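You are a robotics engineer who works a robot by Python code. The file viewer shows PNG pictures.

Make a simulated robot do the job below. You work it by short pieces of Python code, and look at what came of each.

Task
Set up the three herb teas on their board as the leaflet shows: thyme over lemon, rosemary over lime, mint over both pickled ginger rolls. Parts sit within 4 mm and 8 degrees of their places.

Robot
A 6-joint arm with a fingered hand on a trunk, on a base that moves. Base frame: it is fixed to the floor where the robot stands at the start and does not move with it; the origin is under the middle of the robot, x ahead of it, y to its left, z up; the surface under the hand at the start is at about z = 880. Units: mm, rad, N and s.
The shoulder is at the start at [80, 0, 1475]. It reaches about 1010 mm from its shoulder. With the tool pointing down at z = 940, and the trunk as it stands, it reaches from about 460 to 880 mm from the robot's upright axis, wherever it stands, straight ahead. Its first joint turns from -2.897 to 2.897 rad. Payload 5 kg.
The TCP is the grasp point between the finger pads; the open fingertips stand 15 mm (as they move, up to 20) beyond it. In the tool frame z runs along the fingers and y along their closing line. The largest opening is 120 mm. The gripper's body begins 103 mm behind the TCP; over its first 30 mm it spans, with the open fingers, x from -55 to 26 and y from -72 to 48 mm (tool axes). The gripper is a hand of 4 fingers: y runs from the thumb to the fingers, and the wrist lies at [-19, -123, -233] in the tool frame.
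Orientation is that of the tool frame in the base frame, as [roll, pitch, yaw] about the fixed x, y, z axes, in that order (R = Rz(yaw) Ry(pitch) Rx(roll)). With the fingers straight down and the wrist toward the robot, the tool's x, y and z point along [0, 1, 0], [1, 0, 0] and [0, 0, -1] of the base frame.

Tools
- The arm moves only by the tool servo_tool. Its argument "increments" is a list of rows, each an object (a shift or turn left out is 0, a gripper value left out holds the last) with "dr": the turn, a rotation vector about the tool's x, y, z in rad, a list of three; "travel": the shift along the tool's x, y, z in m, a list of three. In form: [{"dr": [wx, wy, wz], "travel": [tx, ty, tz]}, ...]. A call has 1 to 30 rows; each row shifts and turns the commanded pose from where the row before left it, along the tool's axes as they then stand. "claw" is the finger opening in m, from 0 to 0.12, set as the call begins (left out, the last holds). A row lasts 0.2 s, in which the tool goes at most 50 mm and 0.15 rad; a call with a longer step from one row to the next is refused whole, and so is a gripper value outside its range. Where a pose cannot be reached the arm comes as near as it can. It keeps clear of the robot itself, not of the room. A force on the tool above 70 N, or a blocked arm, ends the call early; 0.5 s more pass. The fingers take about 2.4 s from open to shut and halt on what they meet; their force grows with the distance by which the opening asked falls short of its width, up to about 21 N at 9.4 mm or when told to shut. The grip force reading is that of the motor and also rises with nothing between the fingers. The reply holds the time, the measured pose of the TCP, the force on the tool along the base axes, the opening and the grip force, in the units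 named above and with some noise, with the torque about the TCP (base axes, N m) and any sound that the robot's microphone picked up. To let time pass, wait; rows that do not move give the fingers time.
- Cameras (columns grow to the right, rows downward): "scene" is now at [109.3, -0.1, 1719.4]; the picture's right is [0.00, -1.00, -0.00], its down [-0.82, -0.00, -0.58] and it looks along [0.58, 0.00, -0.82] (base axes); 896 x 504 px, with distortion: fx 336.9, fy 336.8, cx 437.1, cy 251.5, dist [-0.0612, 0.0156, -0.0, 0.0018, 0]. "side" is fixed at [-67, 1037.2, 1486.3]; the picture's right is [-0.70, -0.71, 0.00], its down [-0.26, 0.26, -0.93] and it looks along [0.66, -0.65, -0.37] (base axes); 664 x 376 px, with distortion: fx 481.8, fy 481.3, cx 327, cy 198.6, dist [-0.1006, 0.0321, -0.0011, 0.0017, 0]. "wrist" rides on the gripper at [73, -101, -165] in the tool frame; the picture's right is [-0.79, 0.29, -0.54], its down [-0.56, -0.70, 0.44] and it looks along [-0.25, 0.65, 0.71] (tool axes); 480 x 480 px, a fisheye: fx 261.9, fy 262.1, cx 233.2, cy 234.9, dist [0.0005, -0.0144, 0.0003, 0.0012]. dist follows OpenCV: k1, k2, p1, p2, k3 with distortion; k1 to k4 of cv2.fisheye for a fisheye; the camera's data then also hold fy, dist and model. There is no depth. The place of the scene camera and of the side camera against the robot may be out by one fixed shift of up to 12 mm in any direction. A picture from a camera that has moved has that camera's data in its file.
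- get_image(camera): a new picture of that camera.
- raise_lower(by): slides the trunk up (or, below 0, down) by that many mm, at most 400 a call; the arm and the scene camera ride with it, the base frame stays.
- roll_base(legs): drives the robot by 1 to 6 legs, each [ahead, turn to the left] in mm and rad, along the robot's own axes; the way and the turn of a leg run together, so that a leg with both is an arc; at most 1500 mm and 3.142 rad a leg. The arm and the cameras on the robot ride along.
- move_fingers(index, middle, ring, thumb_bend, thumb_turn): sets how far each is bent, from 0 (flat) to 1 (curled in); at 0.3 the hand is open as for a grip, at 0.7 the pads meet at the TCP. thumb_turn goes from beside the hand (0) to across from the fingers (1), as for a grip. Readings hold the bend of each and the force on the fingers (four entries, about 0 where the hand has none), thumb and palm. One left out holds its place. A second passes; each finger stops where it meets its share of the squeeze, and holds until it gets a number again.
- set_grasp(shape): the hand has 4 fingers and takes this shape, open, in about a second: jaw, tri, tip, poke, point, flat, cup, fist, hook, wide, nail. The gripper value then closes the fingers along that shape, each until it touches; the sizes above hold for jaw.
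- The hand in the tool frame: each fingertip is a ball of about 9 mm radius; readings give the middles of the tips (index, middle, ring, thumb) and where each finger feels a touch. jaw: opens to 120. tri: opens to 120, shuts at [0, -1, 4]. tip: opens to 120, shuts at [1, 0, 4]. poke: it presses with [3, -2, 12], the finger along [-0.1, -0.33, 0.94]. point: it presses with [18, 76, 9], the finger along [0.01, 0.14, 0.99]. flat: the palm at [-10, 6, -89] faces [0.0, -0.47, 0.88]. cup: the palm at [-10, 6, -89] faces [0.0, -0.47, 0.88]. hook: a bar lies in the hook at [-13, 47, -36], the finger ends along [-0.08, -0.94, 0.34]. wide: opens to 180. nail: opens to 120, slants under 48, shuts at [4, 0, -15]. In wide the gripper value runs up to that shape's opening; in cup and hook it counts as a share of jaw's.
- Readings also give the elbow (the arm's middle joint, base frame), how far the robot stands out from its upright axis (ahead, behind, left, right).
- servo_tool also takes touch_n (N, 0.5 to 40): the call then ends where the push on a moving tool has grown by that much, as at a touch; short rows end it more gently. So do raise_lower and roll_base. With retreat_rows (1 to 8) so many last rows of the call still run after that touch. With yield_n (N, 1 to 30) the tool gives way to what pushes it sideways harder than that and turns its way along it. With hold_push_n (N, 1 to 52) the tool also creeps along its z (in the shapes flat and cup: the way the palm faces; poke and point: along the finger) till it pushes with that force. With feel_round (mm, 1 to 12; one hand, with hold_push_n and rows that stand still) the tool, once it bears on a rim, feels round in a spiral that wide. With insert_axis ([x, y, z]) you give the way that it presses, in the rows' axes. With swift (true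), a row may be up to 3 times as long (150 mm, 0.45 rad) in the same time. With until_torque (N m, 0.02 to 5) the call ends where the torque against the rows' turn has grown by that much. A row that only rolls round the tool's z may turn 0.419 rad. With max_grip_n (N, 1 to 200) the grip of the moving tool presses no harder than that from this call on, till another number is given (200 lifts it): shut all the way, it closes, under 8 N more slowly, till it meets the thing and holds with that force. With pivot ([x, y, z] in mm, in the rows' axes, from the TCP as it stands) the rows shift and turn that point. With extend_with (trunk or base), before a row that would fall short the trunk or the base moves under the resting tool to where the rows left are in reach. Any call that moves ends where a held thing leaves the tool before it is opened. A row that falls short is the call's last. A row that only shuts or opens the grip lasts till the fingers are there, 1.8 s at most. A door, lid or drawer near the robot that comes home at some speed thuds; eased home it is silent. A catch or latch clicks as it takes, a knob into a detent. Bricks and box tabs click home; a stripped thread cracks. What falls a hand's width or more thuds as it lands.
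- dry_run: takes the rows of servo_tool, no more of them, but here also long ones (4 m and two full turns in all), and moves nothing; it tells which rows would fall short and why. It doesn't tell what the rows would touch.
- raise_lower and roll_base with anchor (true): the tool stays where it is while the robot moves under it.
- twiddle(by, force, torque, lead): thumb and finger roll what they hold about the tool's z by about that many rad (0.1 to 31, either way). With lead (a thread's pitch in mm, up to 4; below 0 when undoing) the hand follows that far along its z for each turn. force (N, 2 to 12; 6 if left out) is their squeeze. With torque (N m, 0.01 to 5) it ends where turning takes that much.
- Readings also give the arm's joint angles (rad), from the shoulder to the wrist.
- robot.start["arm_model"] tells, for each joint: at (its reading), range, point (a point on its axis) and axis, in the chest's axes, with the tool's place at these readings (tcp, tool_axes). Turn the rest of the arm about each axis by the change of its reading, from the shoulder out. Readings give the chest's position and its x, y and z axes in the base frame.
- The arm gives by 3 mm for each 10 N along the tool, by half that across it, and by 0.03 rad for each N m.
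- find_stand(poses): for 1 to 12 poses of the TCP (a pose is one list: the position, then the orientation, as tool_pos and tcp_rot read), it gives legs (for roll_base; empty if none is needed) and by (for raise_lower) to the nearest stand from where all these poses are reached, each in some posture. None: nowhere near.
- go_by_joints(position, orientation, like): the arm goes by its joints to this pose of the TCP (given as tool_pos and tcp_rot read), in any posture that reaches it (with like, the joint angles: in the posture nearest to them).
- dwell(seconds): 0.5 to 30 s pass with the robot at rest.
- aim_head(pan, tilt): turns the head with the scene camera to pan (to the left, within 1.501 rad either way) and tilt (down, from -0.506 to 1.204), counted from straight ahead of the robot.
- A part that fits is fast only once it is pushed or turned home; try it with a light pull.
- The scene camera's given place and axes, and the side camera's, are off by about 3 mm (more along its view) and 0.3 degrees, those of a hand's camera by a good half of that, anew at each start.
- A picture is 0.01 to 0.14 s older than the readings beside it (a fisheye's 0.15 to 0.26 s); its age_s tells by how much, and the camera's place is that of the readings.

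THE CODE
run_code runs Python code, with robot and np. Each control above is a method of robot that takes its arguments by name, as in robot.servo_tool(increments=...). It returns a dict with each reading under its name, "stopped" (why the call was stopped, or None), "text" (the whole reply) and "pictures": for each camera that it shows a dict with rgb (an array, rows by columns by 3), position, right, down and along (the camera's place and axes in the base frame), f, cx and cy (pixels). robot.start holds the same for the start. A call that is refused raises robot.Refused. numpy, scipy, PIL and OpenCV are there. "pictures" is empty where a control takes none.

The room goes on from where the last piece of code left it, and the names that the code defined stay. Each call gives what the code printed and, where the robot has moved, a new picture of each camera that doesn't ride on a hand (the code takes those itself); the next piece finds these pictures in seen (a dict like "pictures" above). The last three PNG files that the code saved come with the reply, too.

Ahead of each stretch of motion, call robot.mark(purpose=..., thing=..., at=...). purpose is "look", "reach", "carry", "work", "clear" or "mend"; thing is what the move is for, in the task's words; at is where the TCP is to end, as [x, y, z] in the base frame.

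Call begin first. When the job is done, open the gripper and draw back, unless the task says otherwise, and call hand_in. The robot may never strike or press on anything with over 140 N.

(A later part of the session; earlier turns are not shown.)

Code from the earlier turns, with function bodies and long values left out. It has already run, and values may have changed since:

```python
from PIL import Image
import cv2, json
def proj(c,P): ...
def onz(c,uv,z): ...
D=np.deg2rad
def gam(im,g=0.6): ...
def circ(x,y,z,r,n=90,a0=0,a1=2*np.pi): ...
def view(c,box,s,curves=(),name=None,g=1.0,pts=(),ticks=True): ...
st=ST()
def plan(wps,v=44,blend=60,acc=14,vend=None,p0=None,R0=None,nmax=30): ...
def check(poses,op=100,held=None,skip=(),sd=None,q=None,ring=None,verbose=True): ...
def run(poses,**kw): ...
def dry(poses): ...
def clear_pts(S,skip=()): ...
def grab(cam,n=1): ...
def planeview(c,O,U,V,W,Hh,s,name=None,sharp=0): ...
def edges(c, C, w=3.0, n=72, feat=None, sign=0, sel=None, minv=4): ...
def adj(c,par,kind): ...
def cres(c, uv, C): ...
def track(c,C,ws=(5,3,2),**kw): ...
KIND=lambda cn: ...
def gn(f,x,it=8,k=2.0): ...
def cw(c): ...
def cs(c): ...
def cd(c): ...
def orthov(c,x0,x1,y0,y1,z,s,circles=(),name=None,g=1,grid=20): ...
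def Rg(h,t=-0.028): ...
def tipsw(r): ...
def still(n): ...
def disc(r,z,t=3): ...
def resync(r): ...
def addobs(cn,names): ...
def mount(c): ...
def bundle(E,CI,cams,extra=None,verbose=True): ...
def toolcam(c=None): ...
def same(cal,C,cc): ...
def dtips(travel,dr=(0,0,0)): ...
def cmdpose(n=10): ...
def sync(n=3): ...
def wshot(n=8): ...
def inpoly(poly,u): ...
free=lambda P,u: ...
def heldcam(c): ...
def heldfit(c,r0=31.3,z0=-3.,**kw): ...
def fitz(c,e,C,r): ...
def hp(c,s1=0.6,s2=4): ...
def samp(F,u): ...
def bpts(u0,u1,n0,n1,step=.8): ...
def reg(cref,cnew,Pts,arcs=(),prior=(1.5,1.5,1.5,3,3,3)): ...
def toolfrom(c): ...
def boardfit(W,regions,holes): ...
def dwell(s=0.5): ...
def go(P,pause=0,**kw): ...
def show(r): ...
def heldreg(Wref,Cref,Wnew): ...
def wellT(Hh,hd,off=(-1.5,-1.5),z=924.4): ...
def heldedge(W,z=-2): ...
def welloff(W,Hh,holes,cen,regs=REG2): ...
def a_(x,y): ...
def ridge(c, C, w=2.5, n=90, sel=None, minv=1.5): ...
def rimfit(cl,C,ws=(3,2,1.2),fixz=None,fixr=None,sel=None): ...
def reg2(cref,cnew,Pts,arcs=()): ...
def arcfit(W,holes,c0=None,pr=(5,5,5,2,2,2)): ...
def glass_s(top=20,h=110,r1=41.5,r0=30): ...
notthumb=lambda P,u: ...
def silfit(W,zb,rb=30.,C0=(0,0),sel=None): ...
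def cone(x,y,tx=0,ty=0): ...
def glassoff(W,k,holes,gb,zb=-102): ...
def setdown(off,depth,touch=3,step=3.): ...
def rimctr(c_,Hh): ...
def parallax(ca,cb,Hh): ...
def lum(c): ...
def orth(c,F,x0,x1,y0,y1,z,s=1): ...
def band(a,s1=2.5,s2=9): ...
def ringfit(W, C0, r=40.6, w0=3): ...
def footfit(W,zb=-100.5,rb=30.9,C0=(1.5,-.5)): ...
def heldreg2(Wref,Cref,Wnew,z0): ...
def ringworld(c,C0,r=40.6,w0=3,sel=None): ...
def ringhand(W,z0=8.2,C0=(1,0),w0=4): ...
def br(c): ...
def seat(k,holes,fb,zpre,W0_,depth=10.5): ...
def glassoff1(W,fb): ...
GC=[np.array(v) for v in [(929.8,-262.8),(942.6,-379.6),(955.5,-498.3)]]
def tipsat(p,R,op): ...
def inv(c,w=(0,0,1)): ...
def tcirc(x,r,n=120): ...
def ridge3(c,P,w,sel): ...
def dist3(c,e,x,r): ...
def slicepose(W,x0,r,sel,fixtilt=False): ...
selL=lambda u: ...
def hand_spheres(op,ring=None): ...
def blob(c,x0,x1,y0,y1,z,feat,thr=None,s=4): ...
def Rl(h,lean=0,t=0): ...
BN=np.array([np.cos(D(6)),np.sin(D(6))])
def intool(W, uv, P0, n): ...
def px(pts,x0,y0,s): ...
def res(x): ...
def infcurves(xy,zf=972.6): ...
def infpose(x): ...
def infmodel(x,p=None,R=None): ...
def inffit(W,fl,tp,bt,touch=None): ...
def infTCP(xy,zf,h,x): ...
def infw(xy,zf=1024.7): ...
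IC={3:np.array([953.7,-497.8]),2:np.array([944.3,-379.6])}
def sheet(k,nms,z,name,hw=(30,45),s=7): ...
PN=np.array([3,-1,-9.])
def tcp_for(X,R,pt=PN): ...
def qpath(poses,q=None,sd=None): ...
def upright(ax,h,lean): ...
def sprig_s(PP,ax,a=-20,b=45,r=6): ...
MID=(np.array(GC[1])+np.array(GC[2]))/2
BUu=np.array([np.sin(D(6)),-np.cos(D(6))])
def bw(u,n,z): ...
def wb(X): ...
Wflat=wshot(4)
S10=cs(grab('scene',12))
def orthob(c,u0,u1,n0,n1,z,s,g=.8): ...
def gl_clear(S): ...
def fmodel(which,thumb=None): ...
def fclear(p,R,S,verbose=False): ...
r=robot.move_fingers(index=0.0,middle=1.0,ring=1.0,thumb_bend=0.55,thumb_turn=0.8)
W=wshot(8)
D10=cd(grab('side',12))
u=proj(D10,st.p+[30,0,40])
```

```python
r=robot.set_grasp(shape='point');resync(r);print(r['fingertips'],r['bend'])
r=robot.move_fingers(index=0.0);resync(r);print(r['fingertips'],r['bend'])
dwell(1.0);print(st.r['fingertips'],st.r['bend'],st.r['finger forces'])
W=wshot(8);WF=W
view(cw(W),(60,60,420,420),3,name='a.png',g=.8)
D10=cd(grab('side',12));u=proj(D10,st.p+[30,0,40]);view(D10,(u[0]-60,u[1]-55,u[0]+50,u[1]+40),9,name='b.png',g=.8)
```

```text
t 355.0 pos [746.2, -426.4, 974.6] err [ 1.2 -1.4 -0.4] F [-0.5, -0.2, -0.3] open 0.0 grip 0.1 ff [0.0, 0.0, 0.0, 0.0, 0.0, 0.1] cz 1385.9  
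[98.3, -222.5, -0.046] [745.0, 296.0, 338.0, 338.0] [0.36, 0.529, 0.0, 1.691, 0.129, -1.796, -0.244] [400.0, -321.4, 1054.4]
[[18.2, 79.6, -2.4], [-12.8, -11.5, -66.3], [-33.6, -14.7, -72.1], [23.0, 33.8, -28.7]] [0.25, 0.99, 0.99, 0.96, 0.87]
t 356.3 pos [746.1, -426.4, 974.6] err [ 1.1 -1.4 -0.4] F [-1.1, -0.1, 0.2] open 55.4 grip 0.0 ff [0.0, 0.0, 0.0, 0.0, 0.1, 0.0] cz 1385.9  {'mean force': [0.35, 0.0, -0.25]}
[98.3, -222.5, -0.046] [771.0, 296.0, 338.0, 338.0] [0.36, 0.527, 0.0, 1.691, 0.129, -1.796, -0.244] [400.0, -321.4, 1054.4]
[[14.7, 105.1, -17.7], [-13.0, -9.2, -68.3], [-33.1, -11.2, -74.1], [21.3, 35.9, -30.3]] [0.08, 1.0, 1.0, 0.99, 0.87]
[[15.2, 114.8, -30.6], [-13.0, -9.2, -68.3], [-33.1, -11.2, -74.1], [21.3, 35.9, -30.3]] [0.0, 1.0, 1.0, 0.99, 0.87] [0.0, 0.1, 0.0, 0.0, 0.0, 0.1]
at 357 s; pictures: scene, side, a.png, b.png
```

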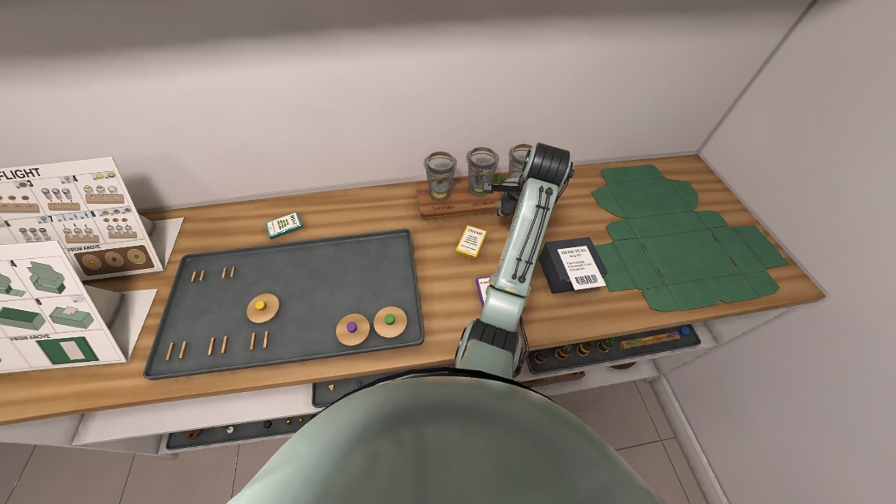

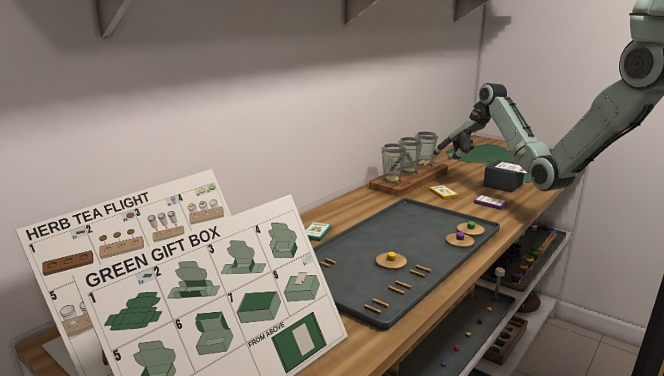

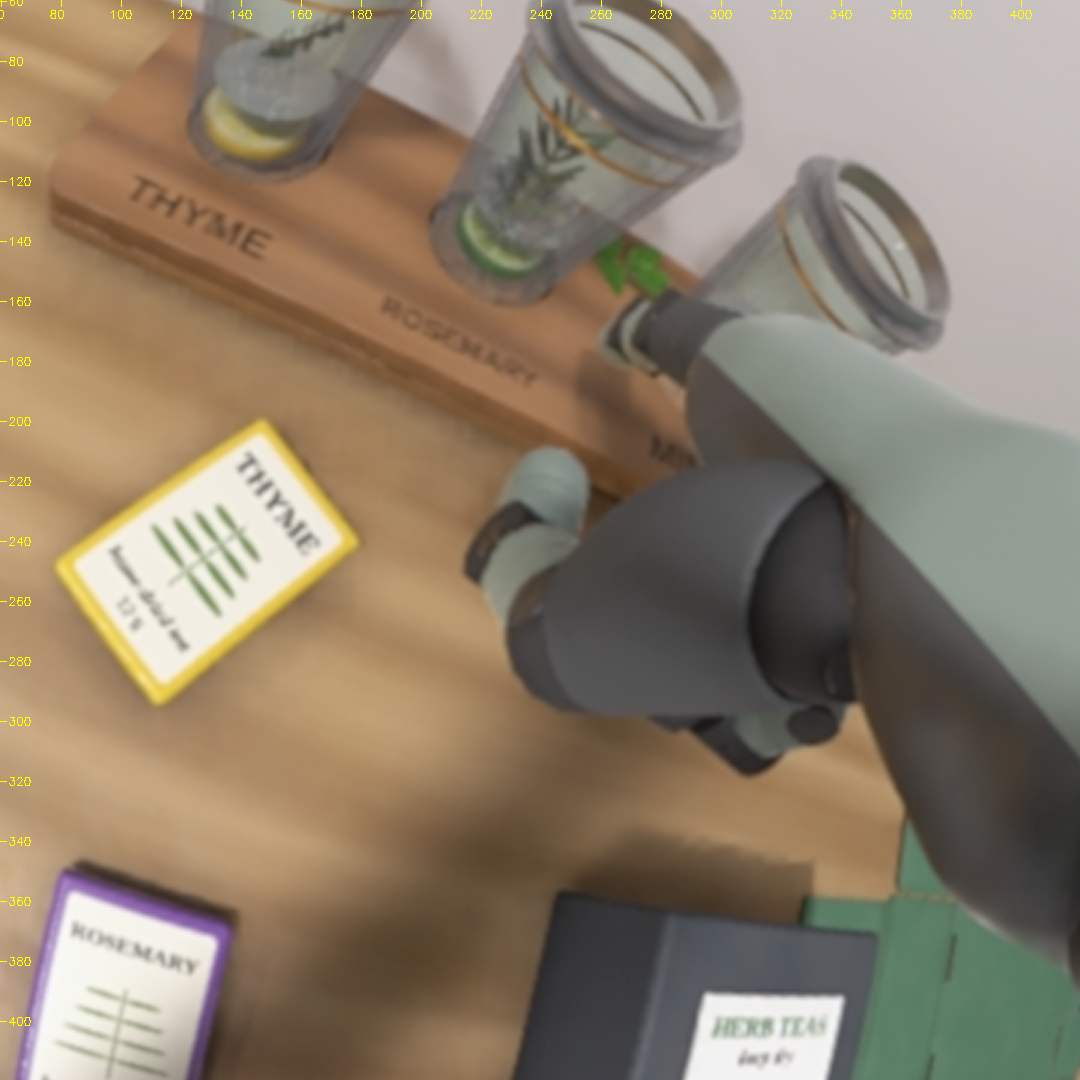

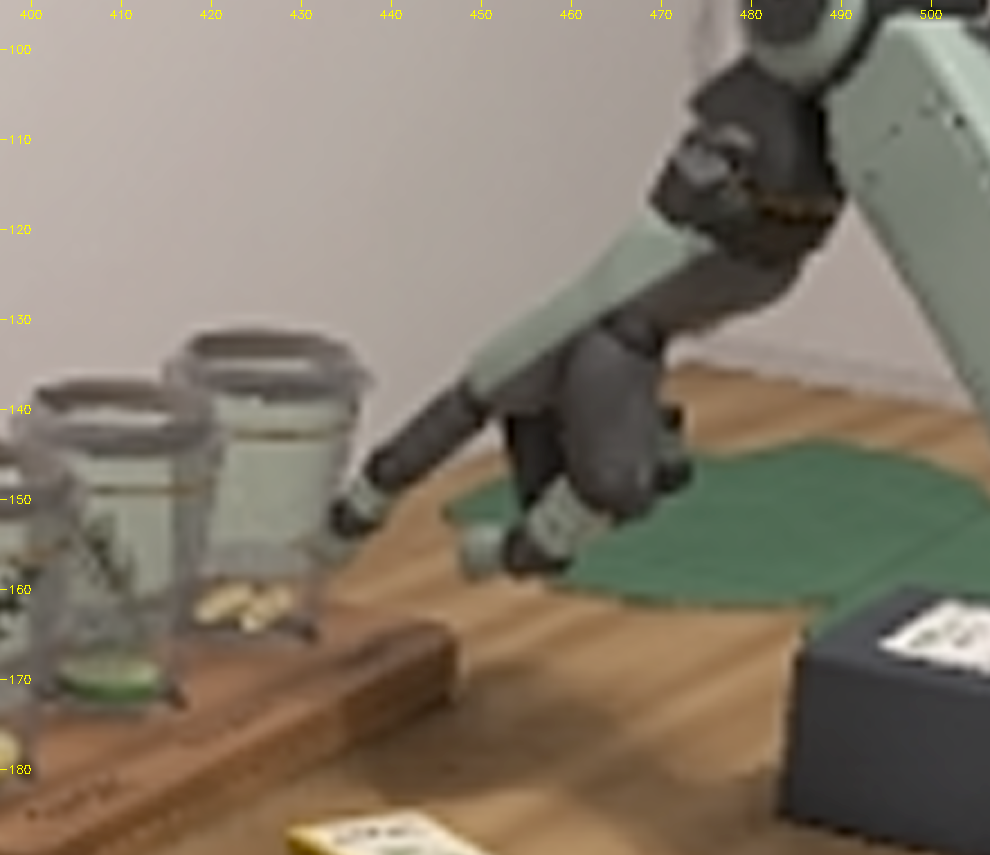

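```python
TH=[(4,-28,-108),(12,-20,-58),(19,8,-27),(21.3,35.9,-30.3)]
S,T,n0=fmodel('i',TH);T=np.array([15.2,114.8,-30.4])
def overlay(c,p,R,S,box,s,name):
    im=view(c,box,s,g=.8)
    for x in S:
        X=p+R@x[:3];u=proj(c,X);d=np.linalg.norm(X-c['position']);rp=np.linalg.norm(proj(c,X+np.array(c['right'])*x[3])-u)
        cv2.circle(im,tuple(((u-[box[0]-.5,box[1]-.5])*s).astype(int).tolist()),int(rp*s),(255,255,0),1)
    Image.fromarray(im).save(name)
p_,R_=toolfrom(cw(W));u=proj(D10,st.p+[30,0,40]);overlay(D10,p_,R_,S,(int(u[0])-60,int(u[1])-55,int(u[0])+50,int(u[1])+40),9,'a.png')
for tu,tn in((8,31),(12,31),(15,32)):
    best=[]
    for h in range(-40,13,2):
        for t in range(0,21,2):
            for l in(-25,-20,-15,-10,-5,0,5,10,15):
                R=Rl(h,l,D(t));p=bw(tu,tn,919)-R@T;best.append((fclear(p,R,S),h,t,l))
    best.sort(reverse=True);print(tu,tn,best[:6]);b=best[0];R=Rl(b[1],b[3],D(b[2]));print(fclear(bw(tu,tn,919)-R@T,R,S,True))
```

```text
8 31 [(8.0, -18, 8, -15), (7.2, -18, 8, -10), (6.5, -16, 6, -10), (6.5, -18, 6, -10), (6.4, -14, 6, -10), (6.3, -16, 6, -5)]
{'G1': 109.1, 'G2': 8.1, 'G3': 8.0, 'board': 8.6, 'top': 28.7, 'card': 69.2, 'wall': 45.9}
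12 31 [(7.2, -20, 8, -10), (6.5, -16, 6, -10), (6.5, -18, 6, -10), (6.5, -20, 6, -10), (6.3, -16, 6, -5), (6.3, -18, 6, -5)]
{'G1': 106.2, 'G2': 7.2, 'G3': 7.8, 'board': 10.2, 'top': 28.7, 'card': 70.1, 'wall': 45.9}
15 32 [(6.3, -18, 6, -5), (6.3, -20, 6, -5), (5.9, -18, 6, 0), (5.9, -22, 8, -10), (5.8, -22, 6, -10), (5.7, -20, 6, -10)]
{'G1': 98.3, 'G2': 10.4, 'G3': 6.4, 'board': 6.3, 'top': 28.7, 'card': 70.0, 'wall': 44.9}
at 357 s; pictures: a.png
```

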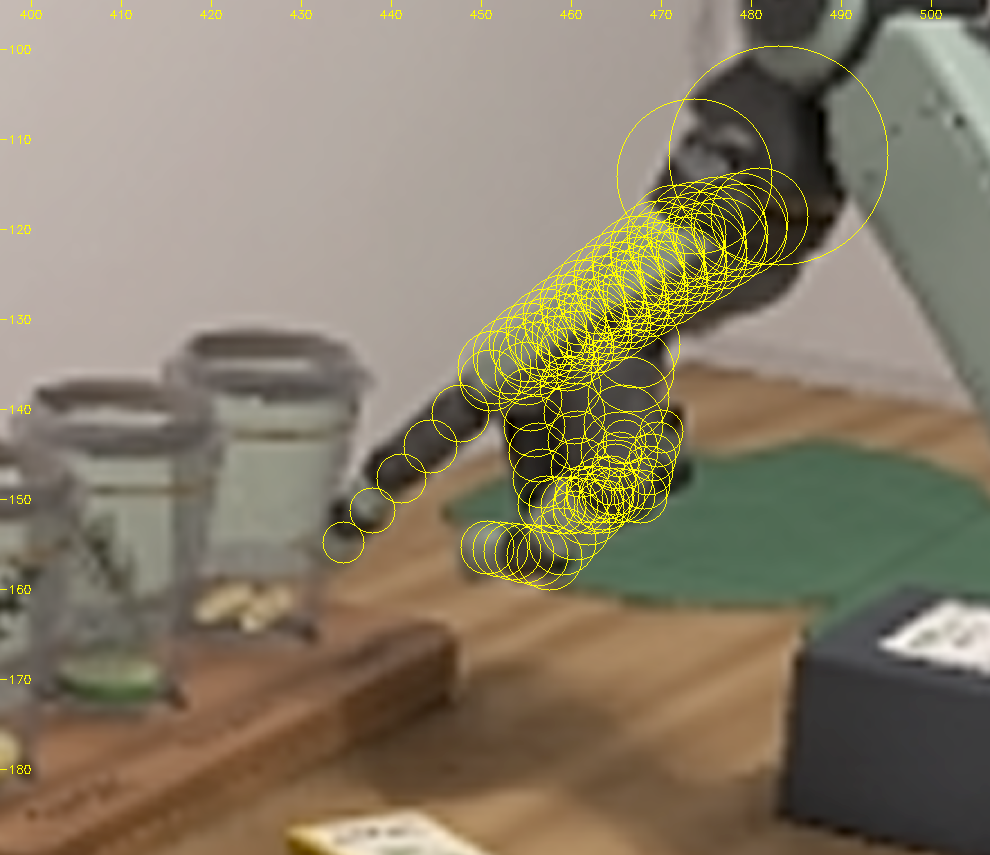

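```python
ext=[]
for a,b,ra,rb in(((11,37,-95),(13,79,-66),12.5,11),((13,79,-66),(14,103,-48),11,10.5),((14,103,-48),T,10.5,9)):
    for t in np.arange(0,1.01,.25): ext.append(np.r_[np.array(a)+(np.array(b)-np.array(a))*t,ra+(rb-ra)*t])
S=np.vstack([S[:n0],ext])
best=[]
for h in range(-30,1,1):
    for t in range(4,13,1):
        for l in(-18,-14,-10,-6,-2):
            R=Rl(h,l,D(t));best.append((min(fclear(bw(11,31,z)-R@T,R,S) for z in(919,928)),h,t,l))
best.sort(reverse=True);print(best[:6])
b=best[0];RF=Rl(b[1],b[3],D(b[2]))
def tipP(u,n,z): return bw(u,n,z)-RF@T
print(wb(st.p+st.R@T).round(0))
Pin=plan([(tipP(-14,-48,946),RF,25),(tipP(1,0,933),RF,15),(tipP(11,31,928),RF,0)],v=14,acc=7,vend=3)
for p,R in Pin: print(wb(p+R@T).round(0),fclear(p,R,S,True))
for u,n in((11,31),(7,20),(3,8),(0,-5),(-2,-25),(-2,-45),(-2,-62)): print(u,n,fclear(tipP(u,n,919),RF,S,True))
Q,E,_=qpath(Pin);print(Q[-1].round(2),E.max())
```

```text
[(6.8, -18, 7, -6), (6.3, -17, 6, -6), (6.3, -18, 6, -6), (6.3, -19, 8, -6), (6.3, -19, 7, -6), (6.3, -19, 6, -6)]
[-25. -82. 981.]
[-25. -79. 978.] {'G1': 120.5, 'G2': 41.4, 'G3': 67.4, 'board': 70.7, 'top': 89.2, 'card': 86.7, 'wall': 155.4}
[-23. -74. 973.] {'G1': 120.7, 'G2': 37.4, 'G3': 62.7, 'board': 65.1, 'top': 83.9, 'card': 79.8, 'wall': 149.6}
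[-21. -68. 968.] {'G1': 121.1, 'G2': 33.8, 'G3': 58.3, 'board': 59.6, 'top': 78.5, 'card': 72.8, 'wall': 144.0}
[-19. -63. 962.] {'G1': 121.5, 'G2': 30.6, 'G3': 54.0, 'board': 54.1, 'top': 73.1, 'card': 65.9, 'wall': 138.6}
[-17. -57. 957.] {'G1': 121.8, 'G2': 27.8, 'G3': 49.9, 'board': 48.5, 'top': 67.5, 'card': 59.1, 'wall': 133.4}
[-15. -51. 951.] {'G1': 121.9, 'G2': 24.5, 'G3': 44.9, 'board': 42.4, 'top': 61.6, 'card': 52.0, 'wall': 126.8}
[-12. -40. 945.] {'G1': 121.0, 'G2': 20.1, 'G3': 37.2, 'board': 36.8, 'top': 56.0, 'card': 46.6, 'wall': 116.4}
[ -8. -29. 941.] {'G1': 118.0, 'G2': 16.6, 'G3': 29.2, 'board': 32.6, 'top': 51.9, 'card': 44.9, 'wall': 104.8}
[ -4. -17. 938.] {'G1': 114.8, 'G2': 15.0, 'G3': 22.2, 'board': 29.3, 'top': 48.5, 'card': 46.7, 'wall': 92.7}
[ -0.  -5. 934.] {'G1': 112.4, 'G2': 14.1, 'G3': 16.0, 'board': 25.4, 'top': 45.4, 'card': 50.9, 'wall': 80.5}
[  4.   8. 932.] {'G1': 111.1, 'G2': 13.3, 'G3': 10.9, 'board': 21.9, 'top': 42.8, 'card': 57.5, 'wall': 68.3}
[  7.  18. 930.] {'G1': 110.3, 'G2': 12.6, 'G3': 8.7, 'board': 19.4, 'top': 41.2, 'card': 64.1, 'wall': 58.5}
[  9.  25. 929.] {'G1': 109.7, 'G2': 11.3, 'G3': 7.7, 'board': 18.2, 'top': 40.0, 'card': 69.3, 'wall': 51.3}
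[ 10.  29. 928.] {'G1': 107.2, 'G2': 8.6, 'G3': 7.1, 'board': 17.5, 'top': 39.3, 'card': 72.5, 'wall': 46.9}
[ 11.  31. 928.] {'G1': 105.9, 'G2': 7.6, 'G3': 6.8, 'board': 17.2, 'top': 39.0, 'card': 73.8, 'wall': 45.0}
11 31 {'G1': 100.6, 'G2': 8.5, 'G3': 7.7, 'board': 8.2, 'top': 30.0, 'card': 68.7, 'wall': 45.0}
7 20 {'G1': 107.7, 'G2': 13.1, 'G3': 9.9, 'board': 8.2, 'top': 30.0, 'card': 59.7, 'wall': 56.0}
3 8 {'G1': 111.8, 'G2': 14.0, 'G3': 12.7, 'board': 9.0, 'top': 30.0, 'card': 50.1, 'wall': 68.0}
0 -5 {'G1': 114.5, 'G2': 16.1, 'G3': 17.2, 'board': 10.1, 'top': 30.0, 'card': 40.5, 'wall': 81.0}
-2 -25 {'G1': 122.9, 'G2': 22.3, 'G3': 24.3, 'board': 10.8, 'top': 30.0, 'card': 29.7, 'wall': 101.0}
-2 -45 {'G1': 134.4, 'G2': 32.9, 'G3': 33.9, 'board': 10.8, 'top': 30.0, 'card': 23.9, 'wall': 121.0}
-2 -62 {'G1': 143.7, 'G2': 44.6, 'G3': 44.9, 'board': 10.8, 'top': 30.0, 'card': 21.7, 'wall': 138.0}
[ 0.3  0.7  0.   1.2  0.1 -1.3 -0. ] 0.04873253289387209
at 357 s; pictures: none, as the robot has not moved
```

```python
r=go(Pin[:10],pause=1);print(r['fingertips'])
W=wshot(8);WF2=W;p_,R_=toolfrom(cw(W));print(wb(p_+R_@np.array(r['fingertips'][0])),wb(st.p+st.R@T))
rings=[circ(*GC[1],1011.2,40.6),circ(*GC[2],1011.2,40.6),circ(*GC[1],908,32.3),circ(*GC[2],908,32.3)]
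view(cw(W),(180,40,400,260),5,curves=rings,name='a.png',g=.7)
D10=cd(grab('side',12));u=proj(D10,bw(0,-20,960));view(D10,(u[0]-45,u[1]-45,u[0]+55,u[1]+35),10,name='b.png',g=.8)
```

```text
t 359.6 pos [829.5, -414.9, 916.6] err [ 1.   0.5 -0.1] F [0.0, -0.4, 0.1] open 64.2 grip 0.1 ff [0.1, 0.0, 0.1, 0.0, 0.0, 0.1] cz 1385.9  
[[15.2, 114.8, -30.6], [-13.0, -9.2, -68.3], [-33.1, -11.2, -74.1], [21.3, 35.9, -30.3]]
[ -1.5  -3.1 933.6] [ -0.4  -4.5 934.4]
at 360 s; pictures: scene, side, a.png, b.png
```

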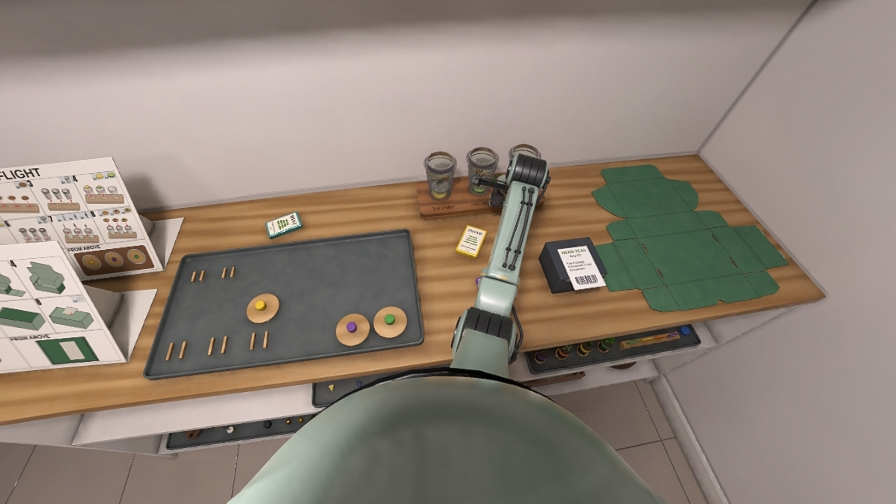

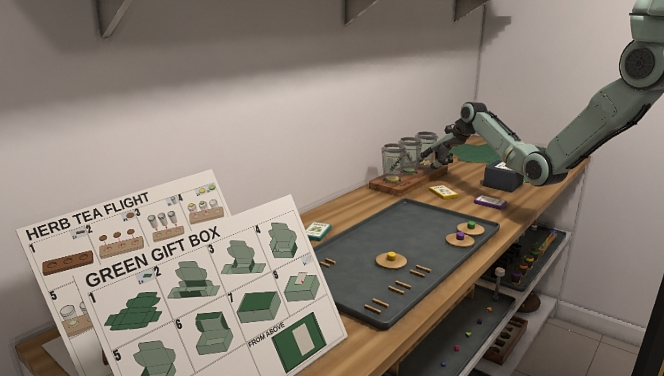

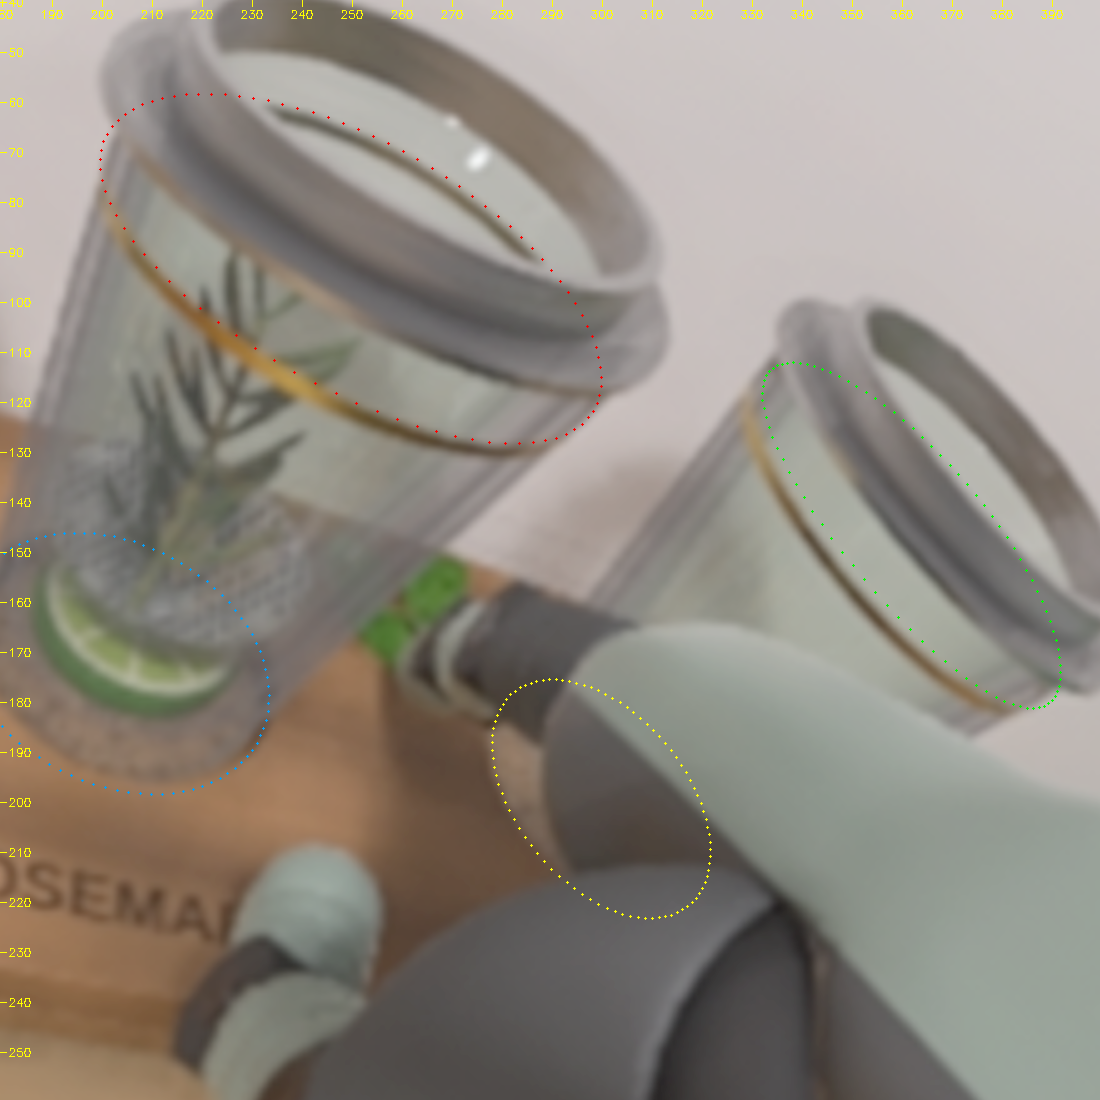

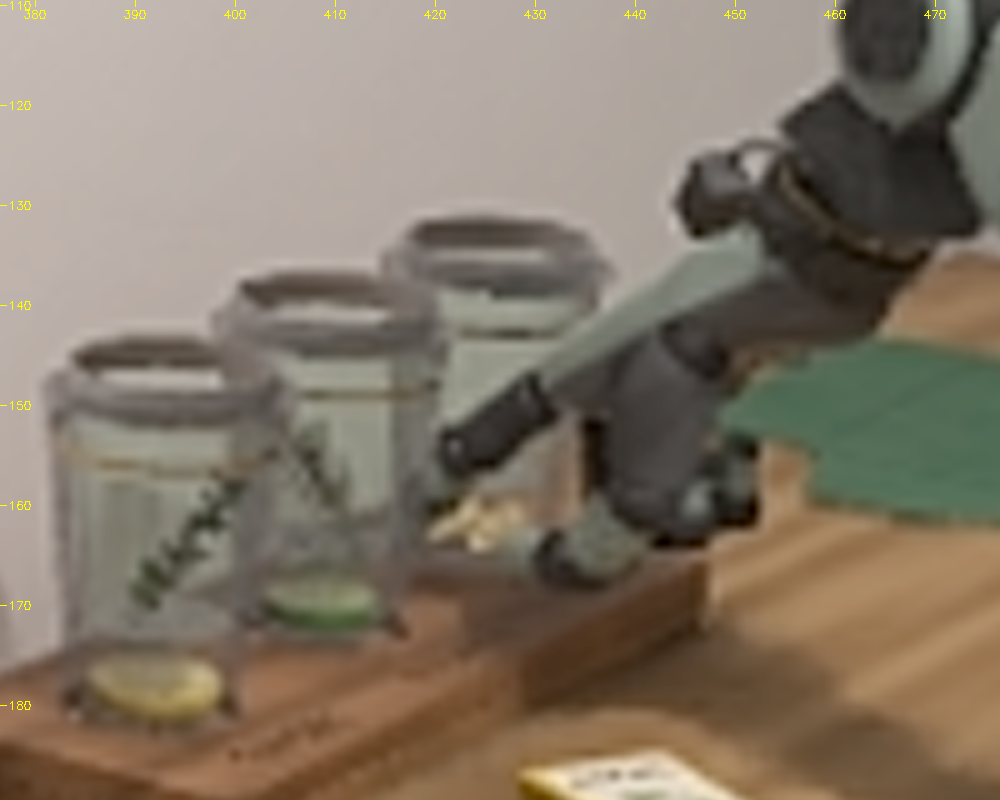

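```python
P=plan([(tipP(11,29.5,927),RF,0)],v=10,acc=5,vend=3)
r=go(P)
r=setdown([0,0],13,touch=1.5,step=2)
print(st.r.get('touch'),st.r['finger forces'],st.r['fingertips'][0],wb(st.p+st.R@T))
W=wshot(8);WF3=W
view(cw(W),(180,40,400,260),5,name='a.png',g=.7)
```

```text
t 361.2 pos [862.6, -423.3, 909.5] err [-0.9 -0.1  0.2] F [-0.3, 0.0, 1.3] open 64.2 grip 0.1 ff [0.1, 0.1, 0.0, 0.0, 0.0, 0.1] cz 1385.9  
t 362.9 pos [862.9, -423.0, 902.8] err [-0.6  0.2  6.5] F [0.0, -0.5, 0.1] open 68.1 grip 0.0 ff [0.0, 0.0, 0.0, 0.0, 0.0, 0.0] cz 1385.9 STOP stopped in row 6: the force on the tool changed by as much as was asked; the commanded pose now lies on the row's line, as far along as the tool got {'stopped in row 6': "the force on the tool changed by as much as was asked; the commanded pose now lies on the row's line, as far along as the tool got"}
sync [-0.  -0.5  0.5] [ 0.6 -0.4 -0. ]
None [0.0, 0.0, 0.0, 0.0, 0.0, 0.0] [16.8, 119.5, -33.8] [ 11.2  28.9 921. ]
at 363 s; pictures: scene, side, a.png
```

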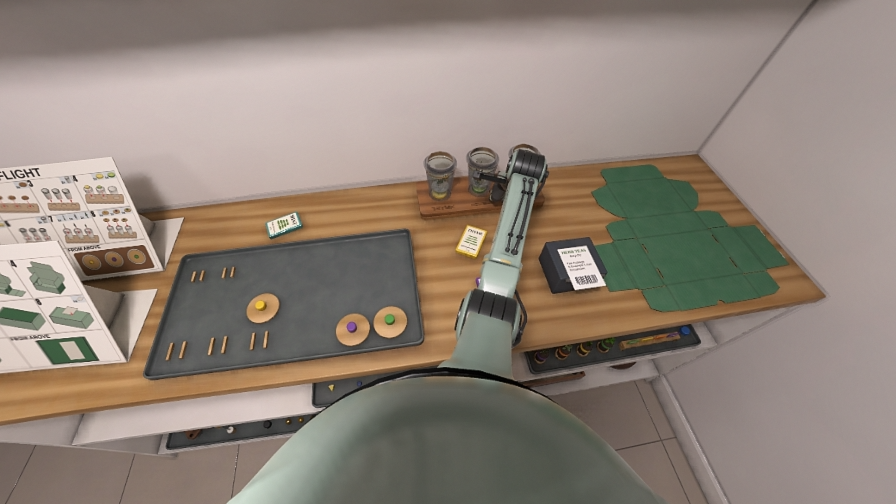

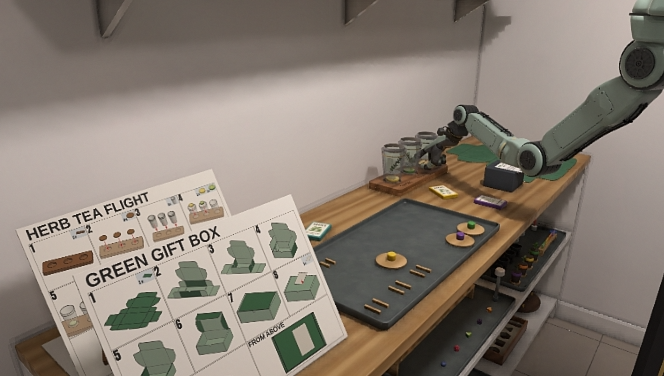

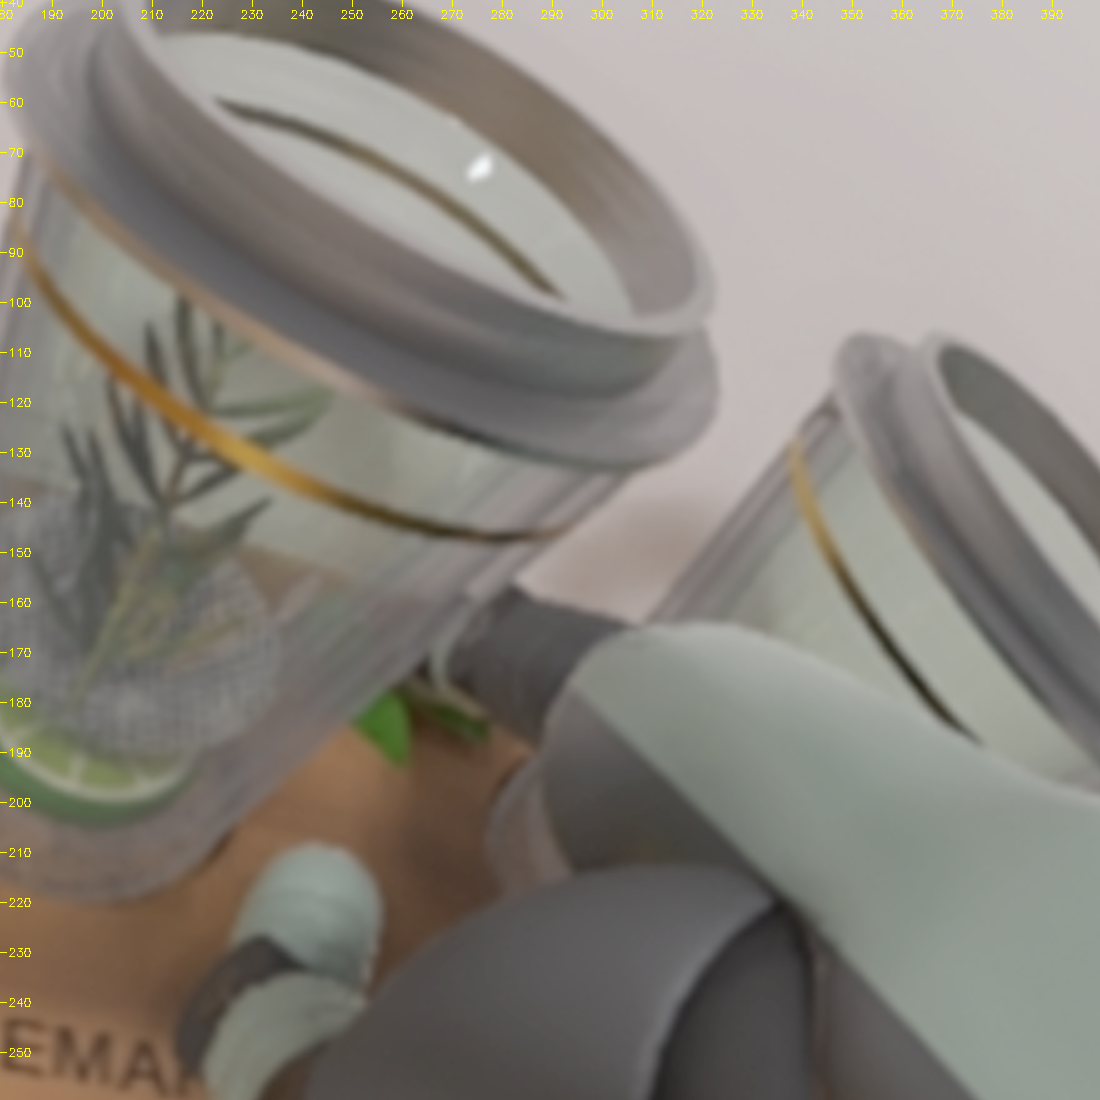

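```python
r=run([(st.p-[0,0,1.5],st.R),(st.p-[0,0,3],st.R),(st.p-[0,0,3],st.R)])
print(r.get('touch'),r['finger forces'],r['fingertips'][0],wb(st.p+st.R@np.array(r['fingertips'][0])))
if r.get('touch') and r['touch'][0]: print(wb(st.p+st.R@np.array(r['touch'][0])))
```

```text
t 363.9 pos [864.4, -425.0, 903.6] err [ 1.5 -1.5  3.3] F [1.5, -0.7, 3.3] open 64.7 grip 1.8 ff [3.3, 0.1, 0.1, 0.0, 0.1, 0.0] cz 1386.0  {'touch': [[12.0, 115.0, -23.1], None, None, None]}
[[12.0, 115.0, -23.1], None, None, None] [3.3, 0.1, 0.1, 0.0, 0.1, 0.0] [14.8, 115.8, -29.2] [ 11.8  29.5 916.6]
[ 13.1  27.3 910.4]
at 364 s; pictures: scene, side
```

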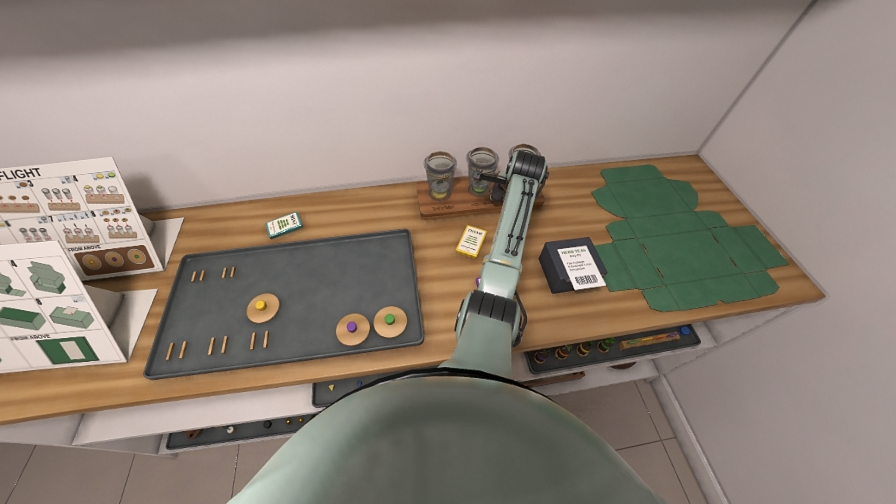

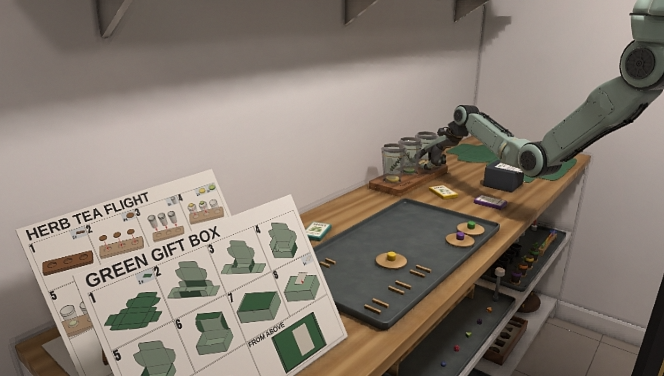

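```python
zt=wb(st.p+st.R@T)[2]+0.6;print(zt)
P=plan([(tipP(6,14,zt),RF,8),(tipP(2,0,zt),RF,0)],v=6,acc=3,vend=4)
r=go(P);print(r['fingertips'][0])
W=wshot(8);WF4=W
view(cw(W),(200,100,340,240),7,name='a.png',g=.7)
```

```text
918.5708961820995
t 365.9 pos [833.9, -417.6, 902.0] err [ 0.7 -0.2  1.1] F [0.1, -0.7, 2.4] open 65.4 grip 1.4 ff [2.2, 0.1, 0.1, 0.1, 0.0, 0.0] cz 1386.0  {'touch': [[11.0, 117.1, -24.3], None, None, None]}
[14.3, 115.5, -31.3]
at 366 s; pictures: scene, side, a.png
```

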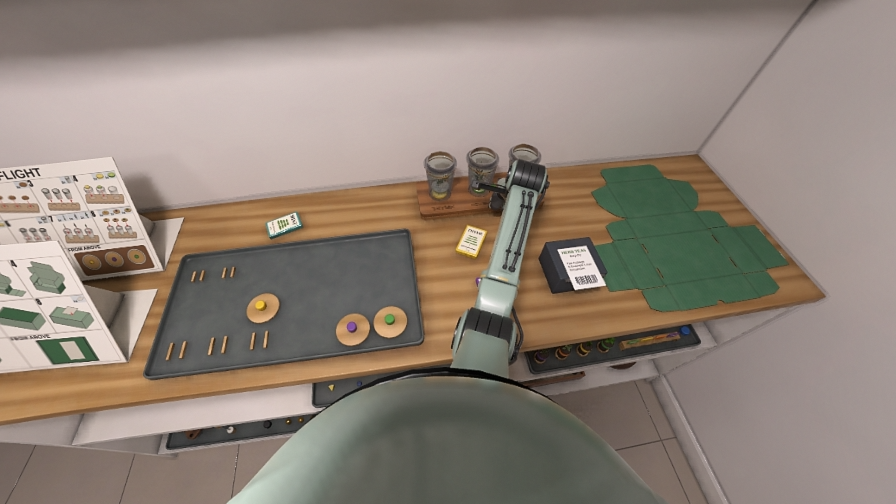

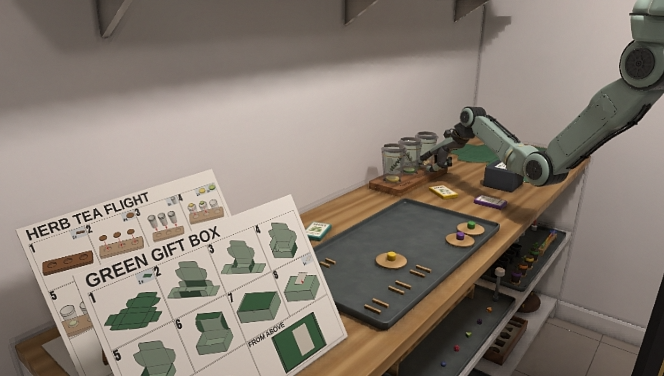

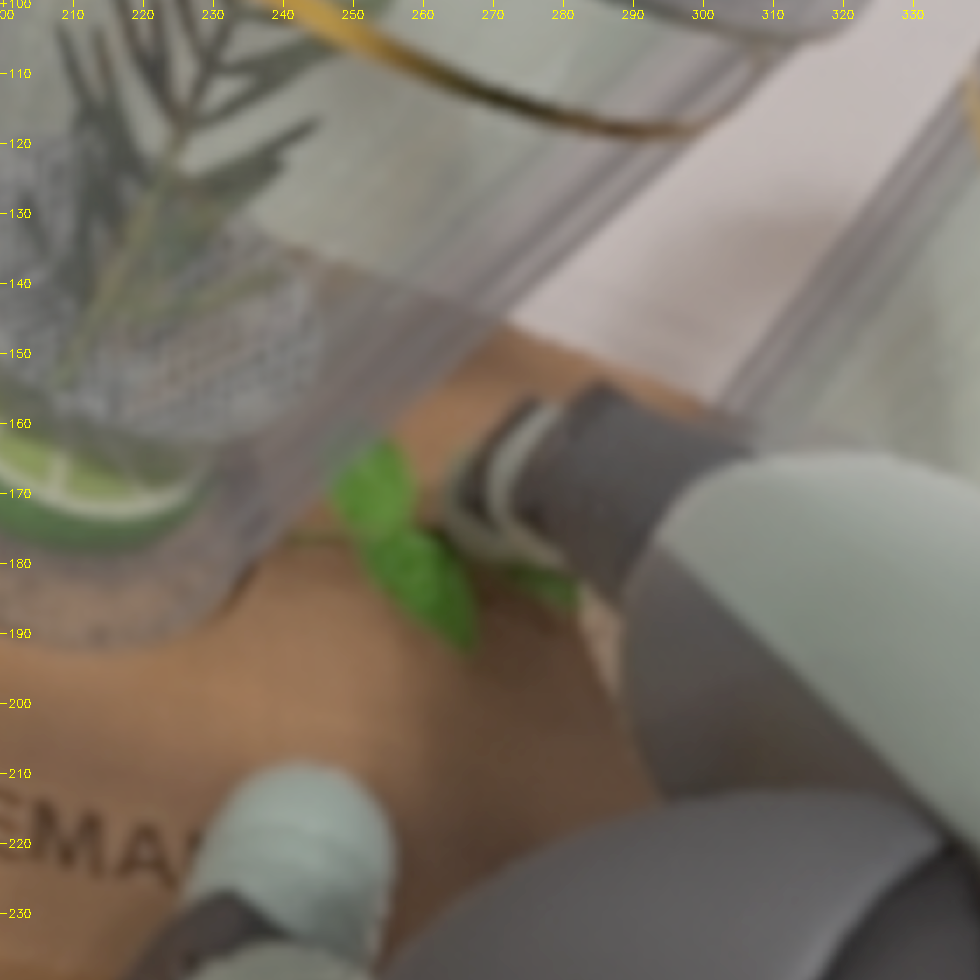

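```python
E=onz(cw(W),[[240,176.5],[257,176.5],[281,184.5]],911);print(wb(E).round(0));v=E[0]-E[2];az0=np.rad2deg(np.arctan2(v[1],v[0]));print(az0)
Image.fromarray(orthob(cw(W),-50,50,-40,40,911,8)).save('a.png')
HN=hand_spheres(46,True)
def nclear(u,n,h,l,vb=False):
    R=Rl(h,l);p=bw(u,n,909)-R@PN;X=np.c_[HN[:,:3]@R.T+p,HN[:,3]];c=gl_clear(X);m={k:round(float(c[k].min()),1) for k in('G1','G2','G3','card')}
    return m if vb else min(m.values())
for h in(-50,-60,-70,-84):
    for l in(0,-10):
        b=max((nclear(u,-58,h,l),u) for u in range(-40,30,5));u=b[1]
        hf=-18+(h-(az0-90));R=Rl(hf,-6,D(7));print(h,l,b,'finger heading %.0f'%hf,fclear(bw(u,-58,919)-R@T,R,S,True))
```

```text
[[-25.  -5. 911.]
 [ -6.   1. 911.]
 [ 23.   1. 911.]]
103.16698309509894
-50 0 (-4.1, -30) finger heading -81 {'G1': 19.1, 'G2': 20.2, 'G3': 64.4, 'board': 8.2, 'top': 30.0, 'card': 26.4, 'wall': 81.0}
-50 -10 (6.1, -40) finger heading -81 {'G1': 16.4, 'G2': 19.4, 'G3': 72.9, 'board': 8.2, 'top': 30.0, 'card': 26.4, 'wall': 81.0}
-60 0 (-4.0, -30) finger heading -91 {'G1': -0.9, 'G2': 15.1, 'G3': 64.4, 'board': 8.2, 'top': 30.0, 'card': 29.3, 'wall': 45.3}
-60 -10 (8.6, -40) finger heading -91 {'G1': -3.4, 'G2': 15.9, 'G3': 72.9, 'board': 8.2, 'top': 30.0, 'card': 29.7, 'wall': 45.3}
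-70 0 (-1.9, -20) finger heading -101 {'G1': -13.4, 'G2': 2.2, 'G3': 56.1, 'board': 8.2, 'top': 30.0, 'card': 37.4, 'wall': 11.6}
-70 -10 (11.4, -35) finger heading -101 {'G1': -17.0, 'G2': 9.3, 'G3': 68.6, 'board': 8.2, 'top': 30.0, 'card': 38.1, 'wall': 11.6}
-84 0 (-1.7, 0) finger heading -115 {'G1': -8.1, 'G2': -16.6, 'G3': 40.6, 'board': 8.2, 'top': 30.0, 'card': 56.0, 'wall': -30.1}
-84 -10 (15.0, -5) finger heading -115 {'G1': -10.1, 'G2': -16.2, 'G3': 44.3, 'board': 8.2, 'top': 30.0, 'card': 55.4, 'wall': -30.1}
at 366 s; pictures: a.png
```

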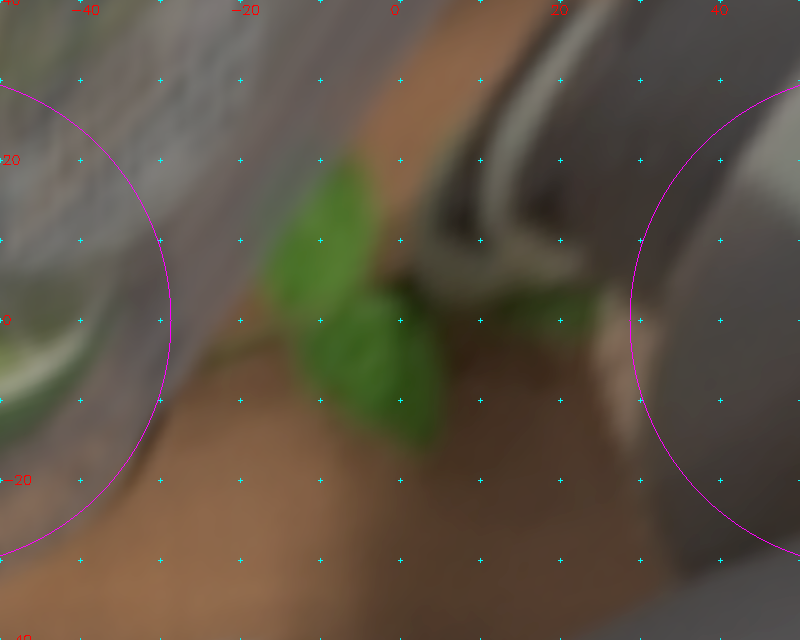

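```python
HN=hand_spheres(40,True)
for h in(-50,-55,-60):
    print(h,[(u,nclear(u,-60,h,-12)) for u in(-45,-38,-32,-25)])
TC=np.array([11.5,116,-23.5]);zc=(st.p+st.R@TC)[2];c0=wb(st.p+st.R@TC);print(c0)
def conP(u,n,h): R=Rl(h,-6,D(7));return bw(u,n,zc)-R@TC,R
keys=np.array([[c0[0],c0[1],-18],[2,-18,-22],[-3,-34,-36],[-14,-48,-56],[-26,-56,-73],[-36,-59,-86]])
from scipy.interpolate import PchipInterpolator
sK=np.r_[0,np.cumsum(np.maximum(np.hypot(*np.diff(keys[:,:2],axis=0).T)/6,np.abs(np.diff(keys[:,2]))/4.5))];f=PchipInterpolator(sK,keys);N=int(sK[-1])+3
tt=np.linspace(0,1,N+1)[1:];tt=0.75*tt+0.25*(0.5-0.5*np.cos(np.pi*tt))
Pd=[conP(*f(t*sK[-1])) for t in tt]
for (p,R),t in list(zip(Pd,tt))[::2]+[(Pd[-1],1)]: print(f(t*sK[-1]).round(0),fclear(p,R,S,True))
Q,E,pts=qpath(Pd);print(len(Pd),Q[-1].round(2),E.max(),pts[3].round(0),pts[5].round(0));check(Pd,4,ring=True)
```

```text
-50 [(-45, 12.9), (-38, 7.1), (-32, 2.3), (-25, -2.8)]
-55 [(-45, 13.8), (-38, 8.3), (-32, 4.0), (-25, -0.7)]
-60 [(-45, 15.0), (-38, 10.5), (-32, 6.5), (-25, 2.4)]
[  4.8  -0.9 911.2]
[  4.  -5. -18.] {'G1': 115.1, 'G2': 17.1, 'G3': 15.6, 'board': 9.5, 'top': 29.6, 'card': 41.4, 'wall': 80.1}
[  3. -14. -20.] {'G1': 114.9, 'G2': 18.7, 'G3': 19.0, 'board': 10.2, 'top': 29.6, 'card': 34.8, 'wall': 88.9}
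[  1. -23. -25.] {'G1': 111.5, 'G2': 20.3, 'G3': 23.3, 'board': 10.4, 'top': 29.6, 'card': 27.7, 'wall': 98.0}
[ -2. -33. -34.] {'G1': 101.3, 'G2': 21.5, 'G3': 29.3, 'board': 10.4, 'top': 29.6, 'card': 22.7, 'wall': 106.9}
[ -6. -40. -43.] {'G1': 88.7, 'G2': 21.9, 'G3': 35.7, 'board': 10.4, 'top': 29.6, 'card': 21.6, 'wall': 113.7}
[-11. -46. -52.] {'G1': 73.8, 'G2': 21.5, 'G3': 42.5, 'board': 10.2, 'top': 29.6, 'card': 23.4, 'wall': 119.3}
[-17. -50. -61.] {'G1': 57.6, 'G2': 20.8, 'G3': 49.3, 'board': 9.2, 'top': 29.6, 'card': 26.2, 'wall': 123.9}
[-23. -54. -69.] {'G1': 41.4, 'G2': 19.9, 'G3': 56.0, 'board': 7.8, 'top': 29.6, 'card': 25.9, 'wall': 120.5}
[-28. -57. -76.] {'G1': 25.8, 'G2': 18.4, 'G3': 61.7, 'board': 7.8, 'top': 29.6, 'card': 25.9, 'wall': 95.0}
[-34. -59. -83.] {'G1': 11.8, 'G2': 16.9, 'G3': 66.6, 'board': 7.8, 'top': 29.6, 'card': 26.4, 'wall': 72.0}
[-36. -59. -86.] {'G1': 5.5, 'G2': 16.1, 'G3': 68.7, 'board': 7.8, 'top': 29.6, 'card': 27.2, 'wall': 61.6}
20 [-0.1  0.7  0.   1.1 -0.5 -1.7  1.5] 0.04994046091157973 [ 477. -215. 1107.] [ 816. -202. 1144.]
20 rows; ik err 0.0 q4 1.07..1.51 q6 -1.66..-1.40 q2min 0.48 dqmax 0.11 | near: {'hand-G2': (22, 19), 'hand-G1': (6, 19), 'hand-C1': (12, 19), 'hand-C2': (30, 19), 'hand-top': (23, 0)}
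at 366 s; pictures: none, as the robot has not moved
```

```python
keys=np.array([[c0[0],c0[1],-18],[2,-18,-22],[-4,-35,-35],[-15,-49,-53],[-28,-57,-69],[-40,-60,-81]])
sK=np.r_[0,np.cumsum(np.maximum(np.hypot(*np.diff(keys[:,:2],axis=0).T)/6,np.abs(np.diff(keys[:,2]))/4.5))];f=PchipInterpolator(sK,keys);N=int(sK[-1])+3
tt=np.linspace(0,1,N+1)[1:];tt=0.75*tt+0.25*(0.5-0.5*np.cos(np.pi*tt))
Pd=[conP(*f(t*sK[-1])) for t in tt]
print(min(fclear(p,R,S) for p,R in Pd),fclear(*Pd[-1],S,True))
r=go(Pd,pause=1);print(r['fingertips'][0])
W=wshot(8);WF5=W
view(cw(W),(200,100,340,240),7,name='a.png',g=.7)
S10=cs(grab('scene',12))
Image.fromarray(np.hstack([orthob(c,-90,10,-100,0,911,7) for c in(cw(W),S10)])).save('b.png')
```

```text
7.8 {'G1': 15.6, 'G2': 18.5, 'G3': 73.0, 'board': 7.8, 'top': 29.6, 'card': 26.0, 'wall': 80.7}
t 370.4 pos [856.7, -289.9, 901.8] err [0.3 0.6 0.9] F [0.5, -0.2, -0.6] open 64.3 grip 0.8 ff [0.3, 0.1, 0.1, 0.1, 0.1, 0.0] cz 1385.9  {'touch': [[13.6, 118.7, -21.8], None, None, None]}
[15.1, 114.8, -28.7]
at 370 s; pictures: scene, side, a.png, b.png
```

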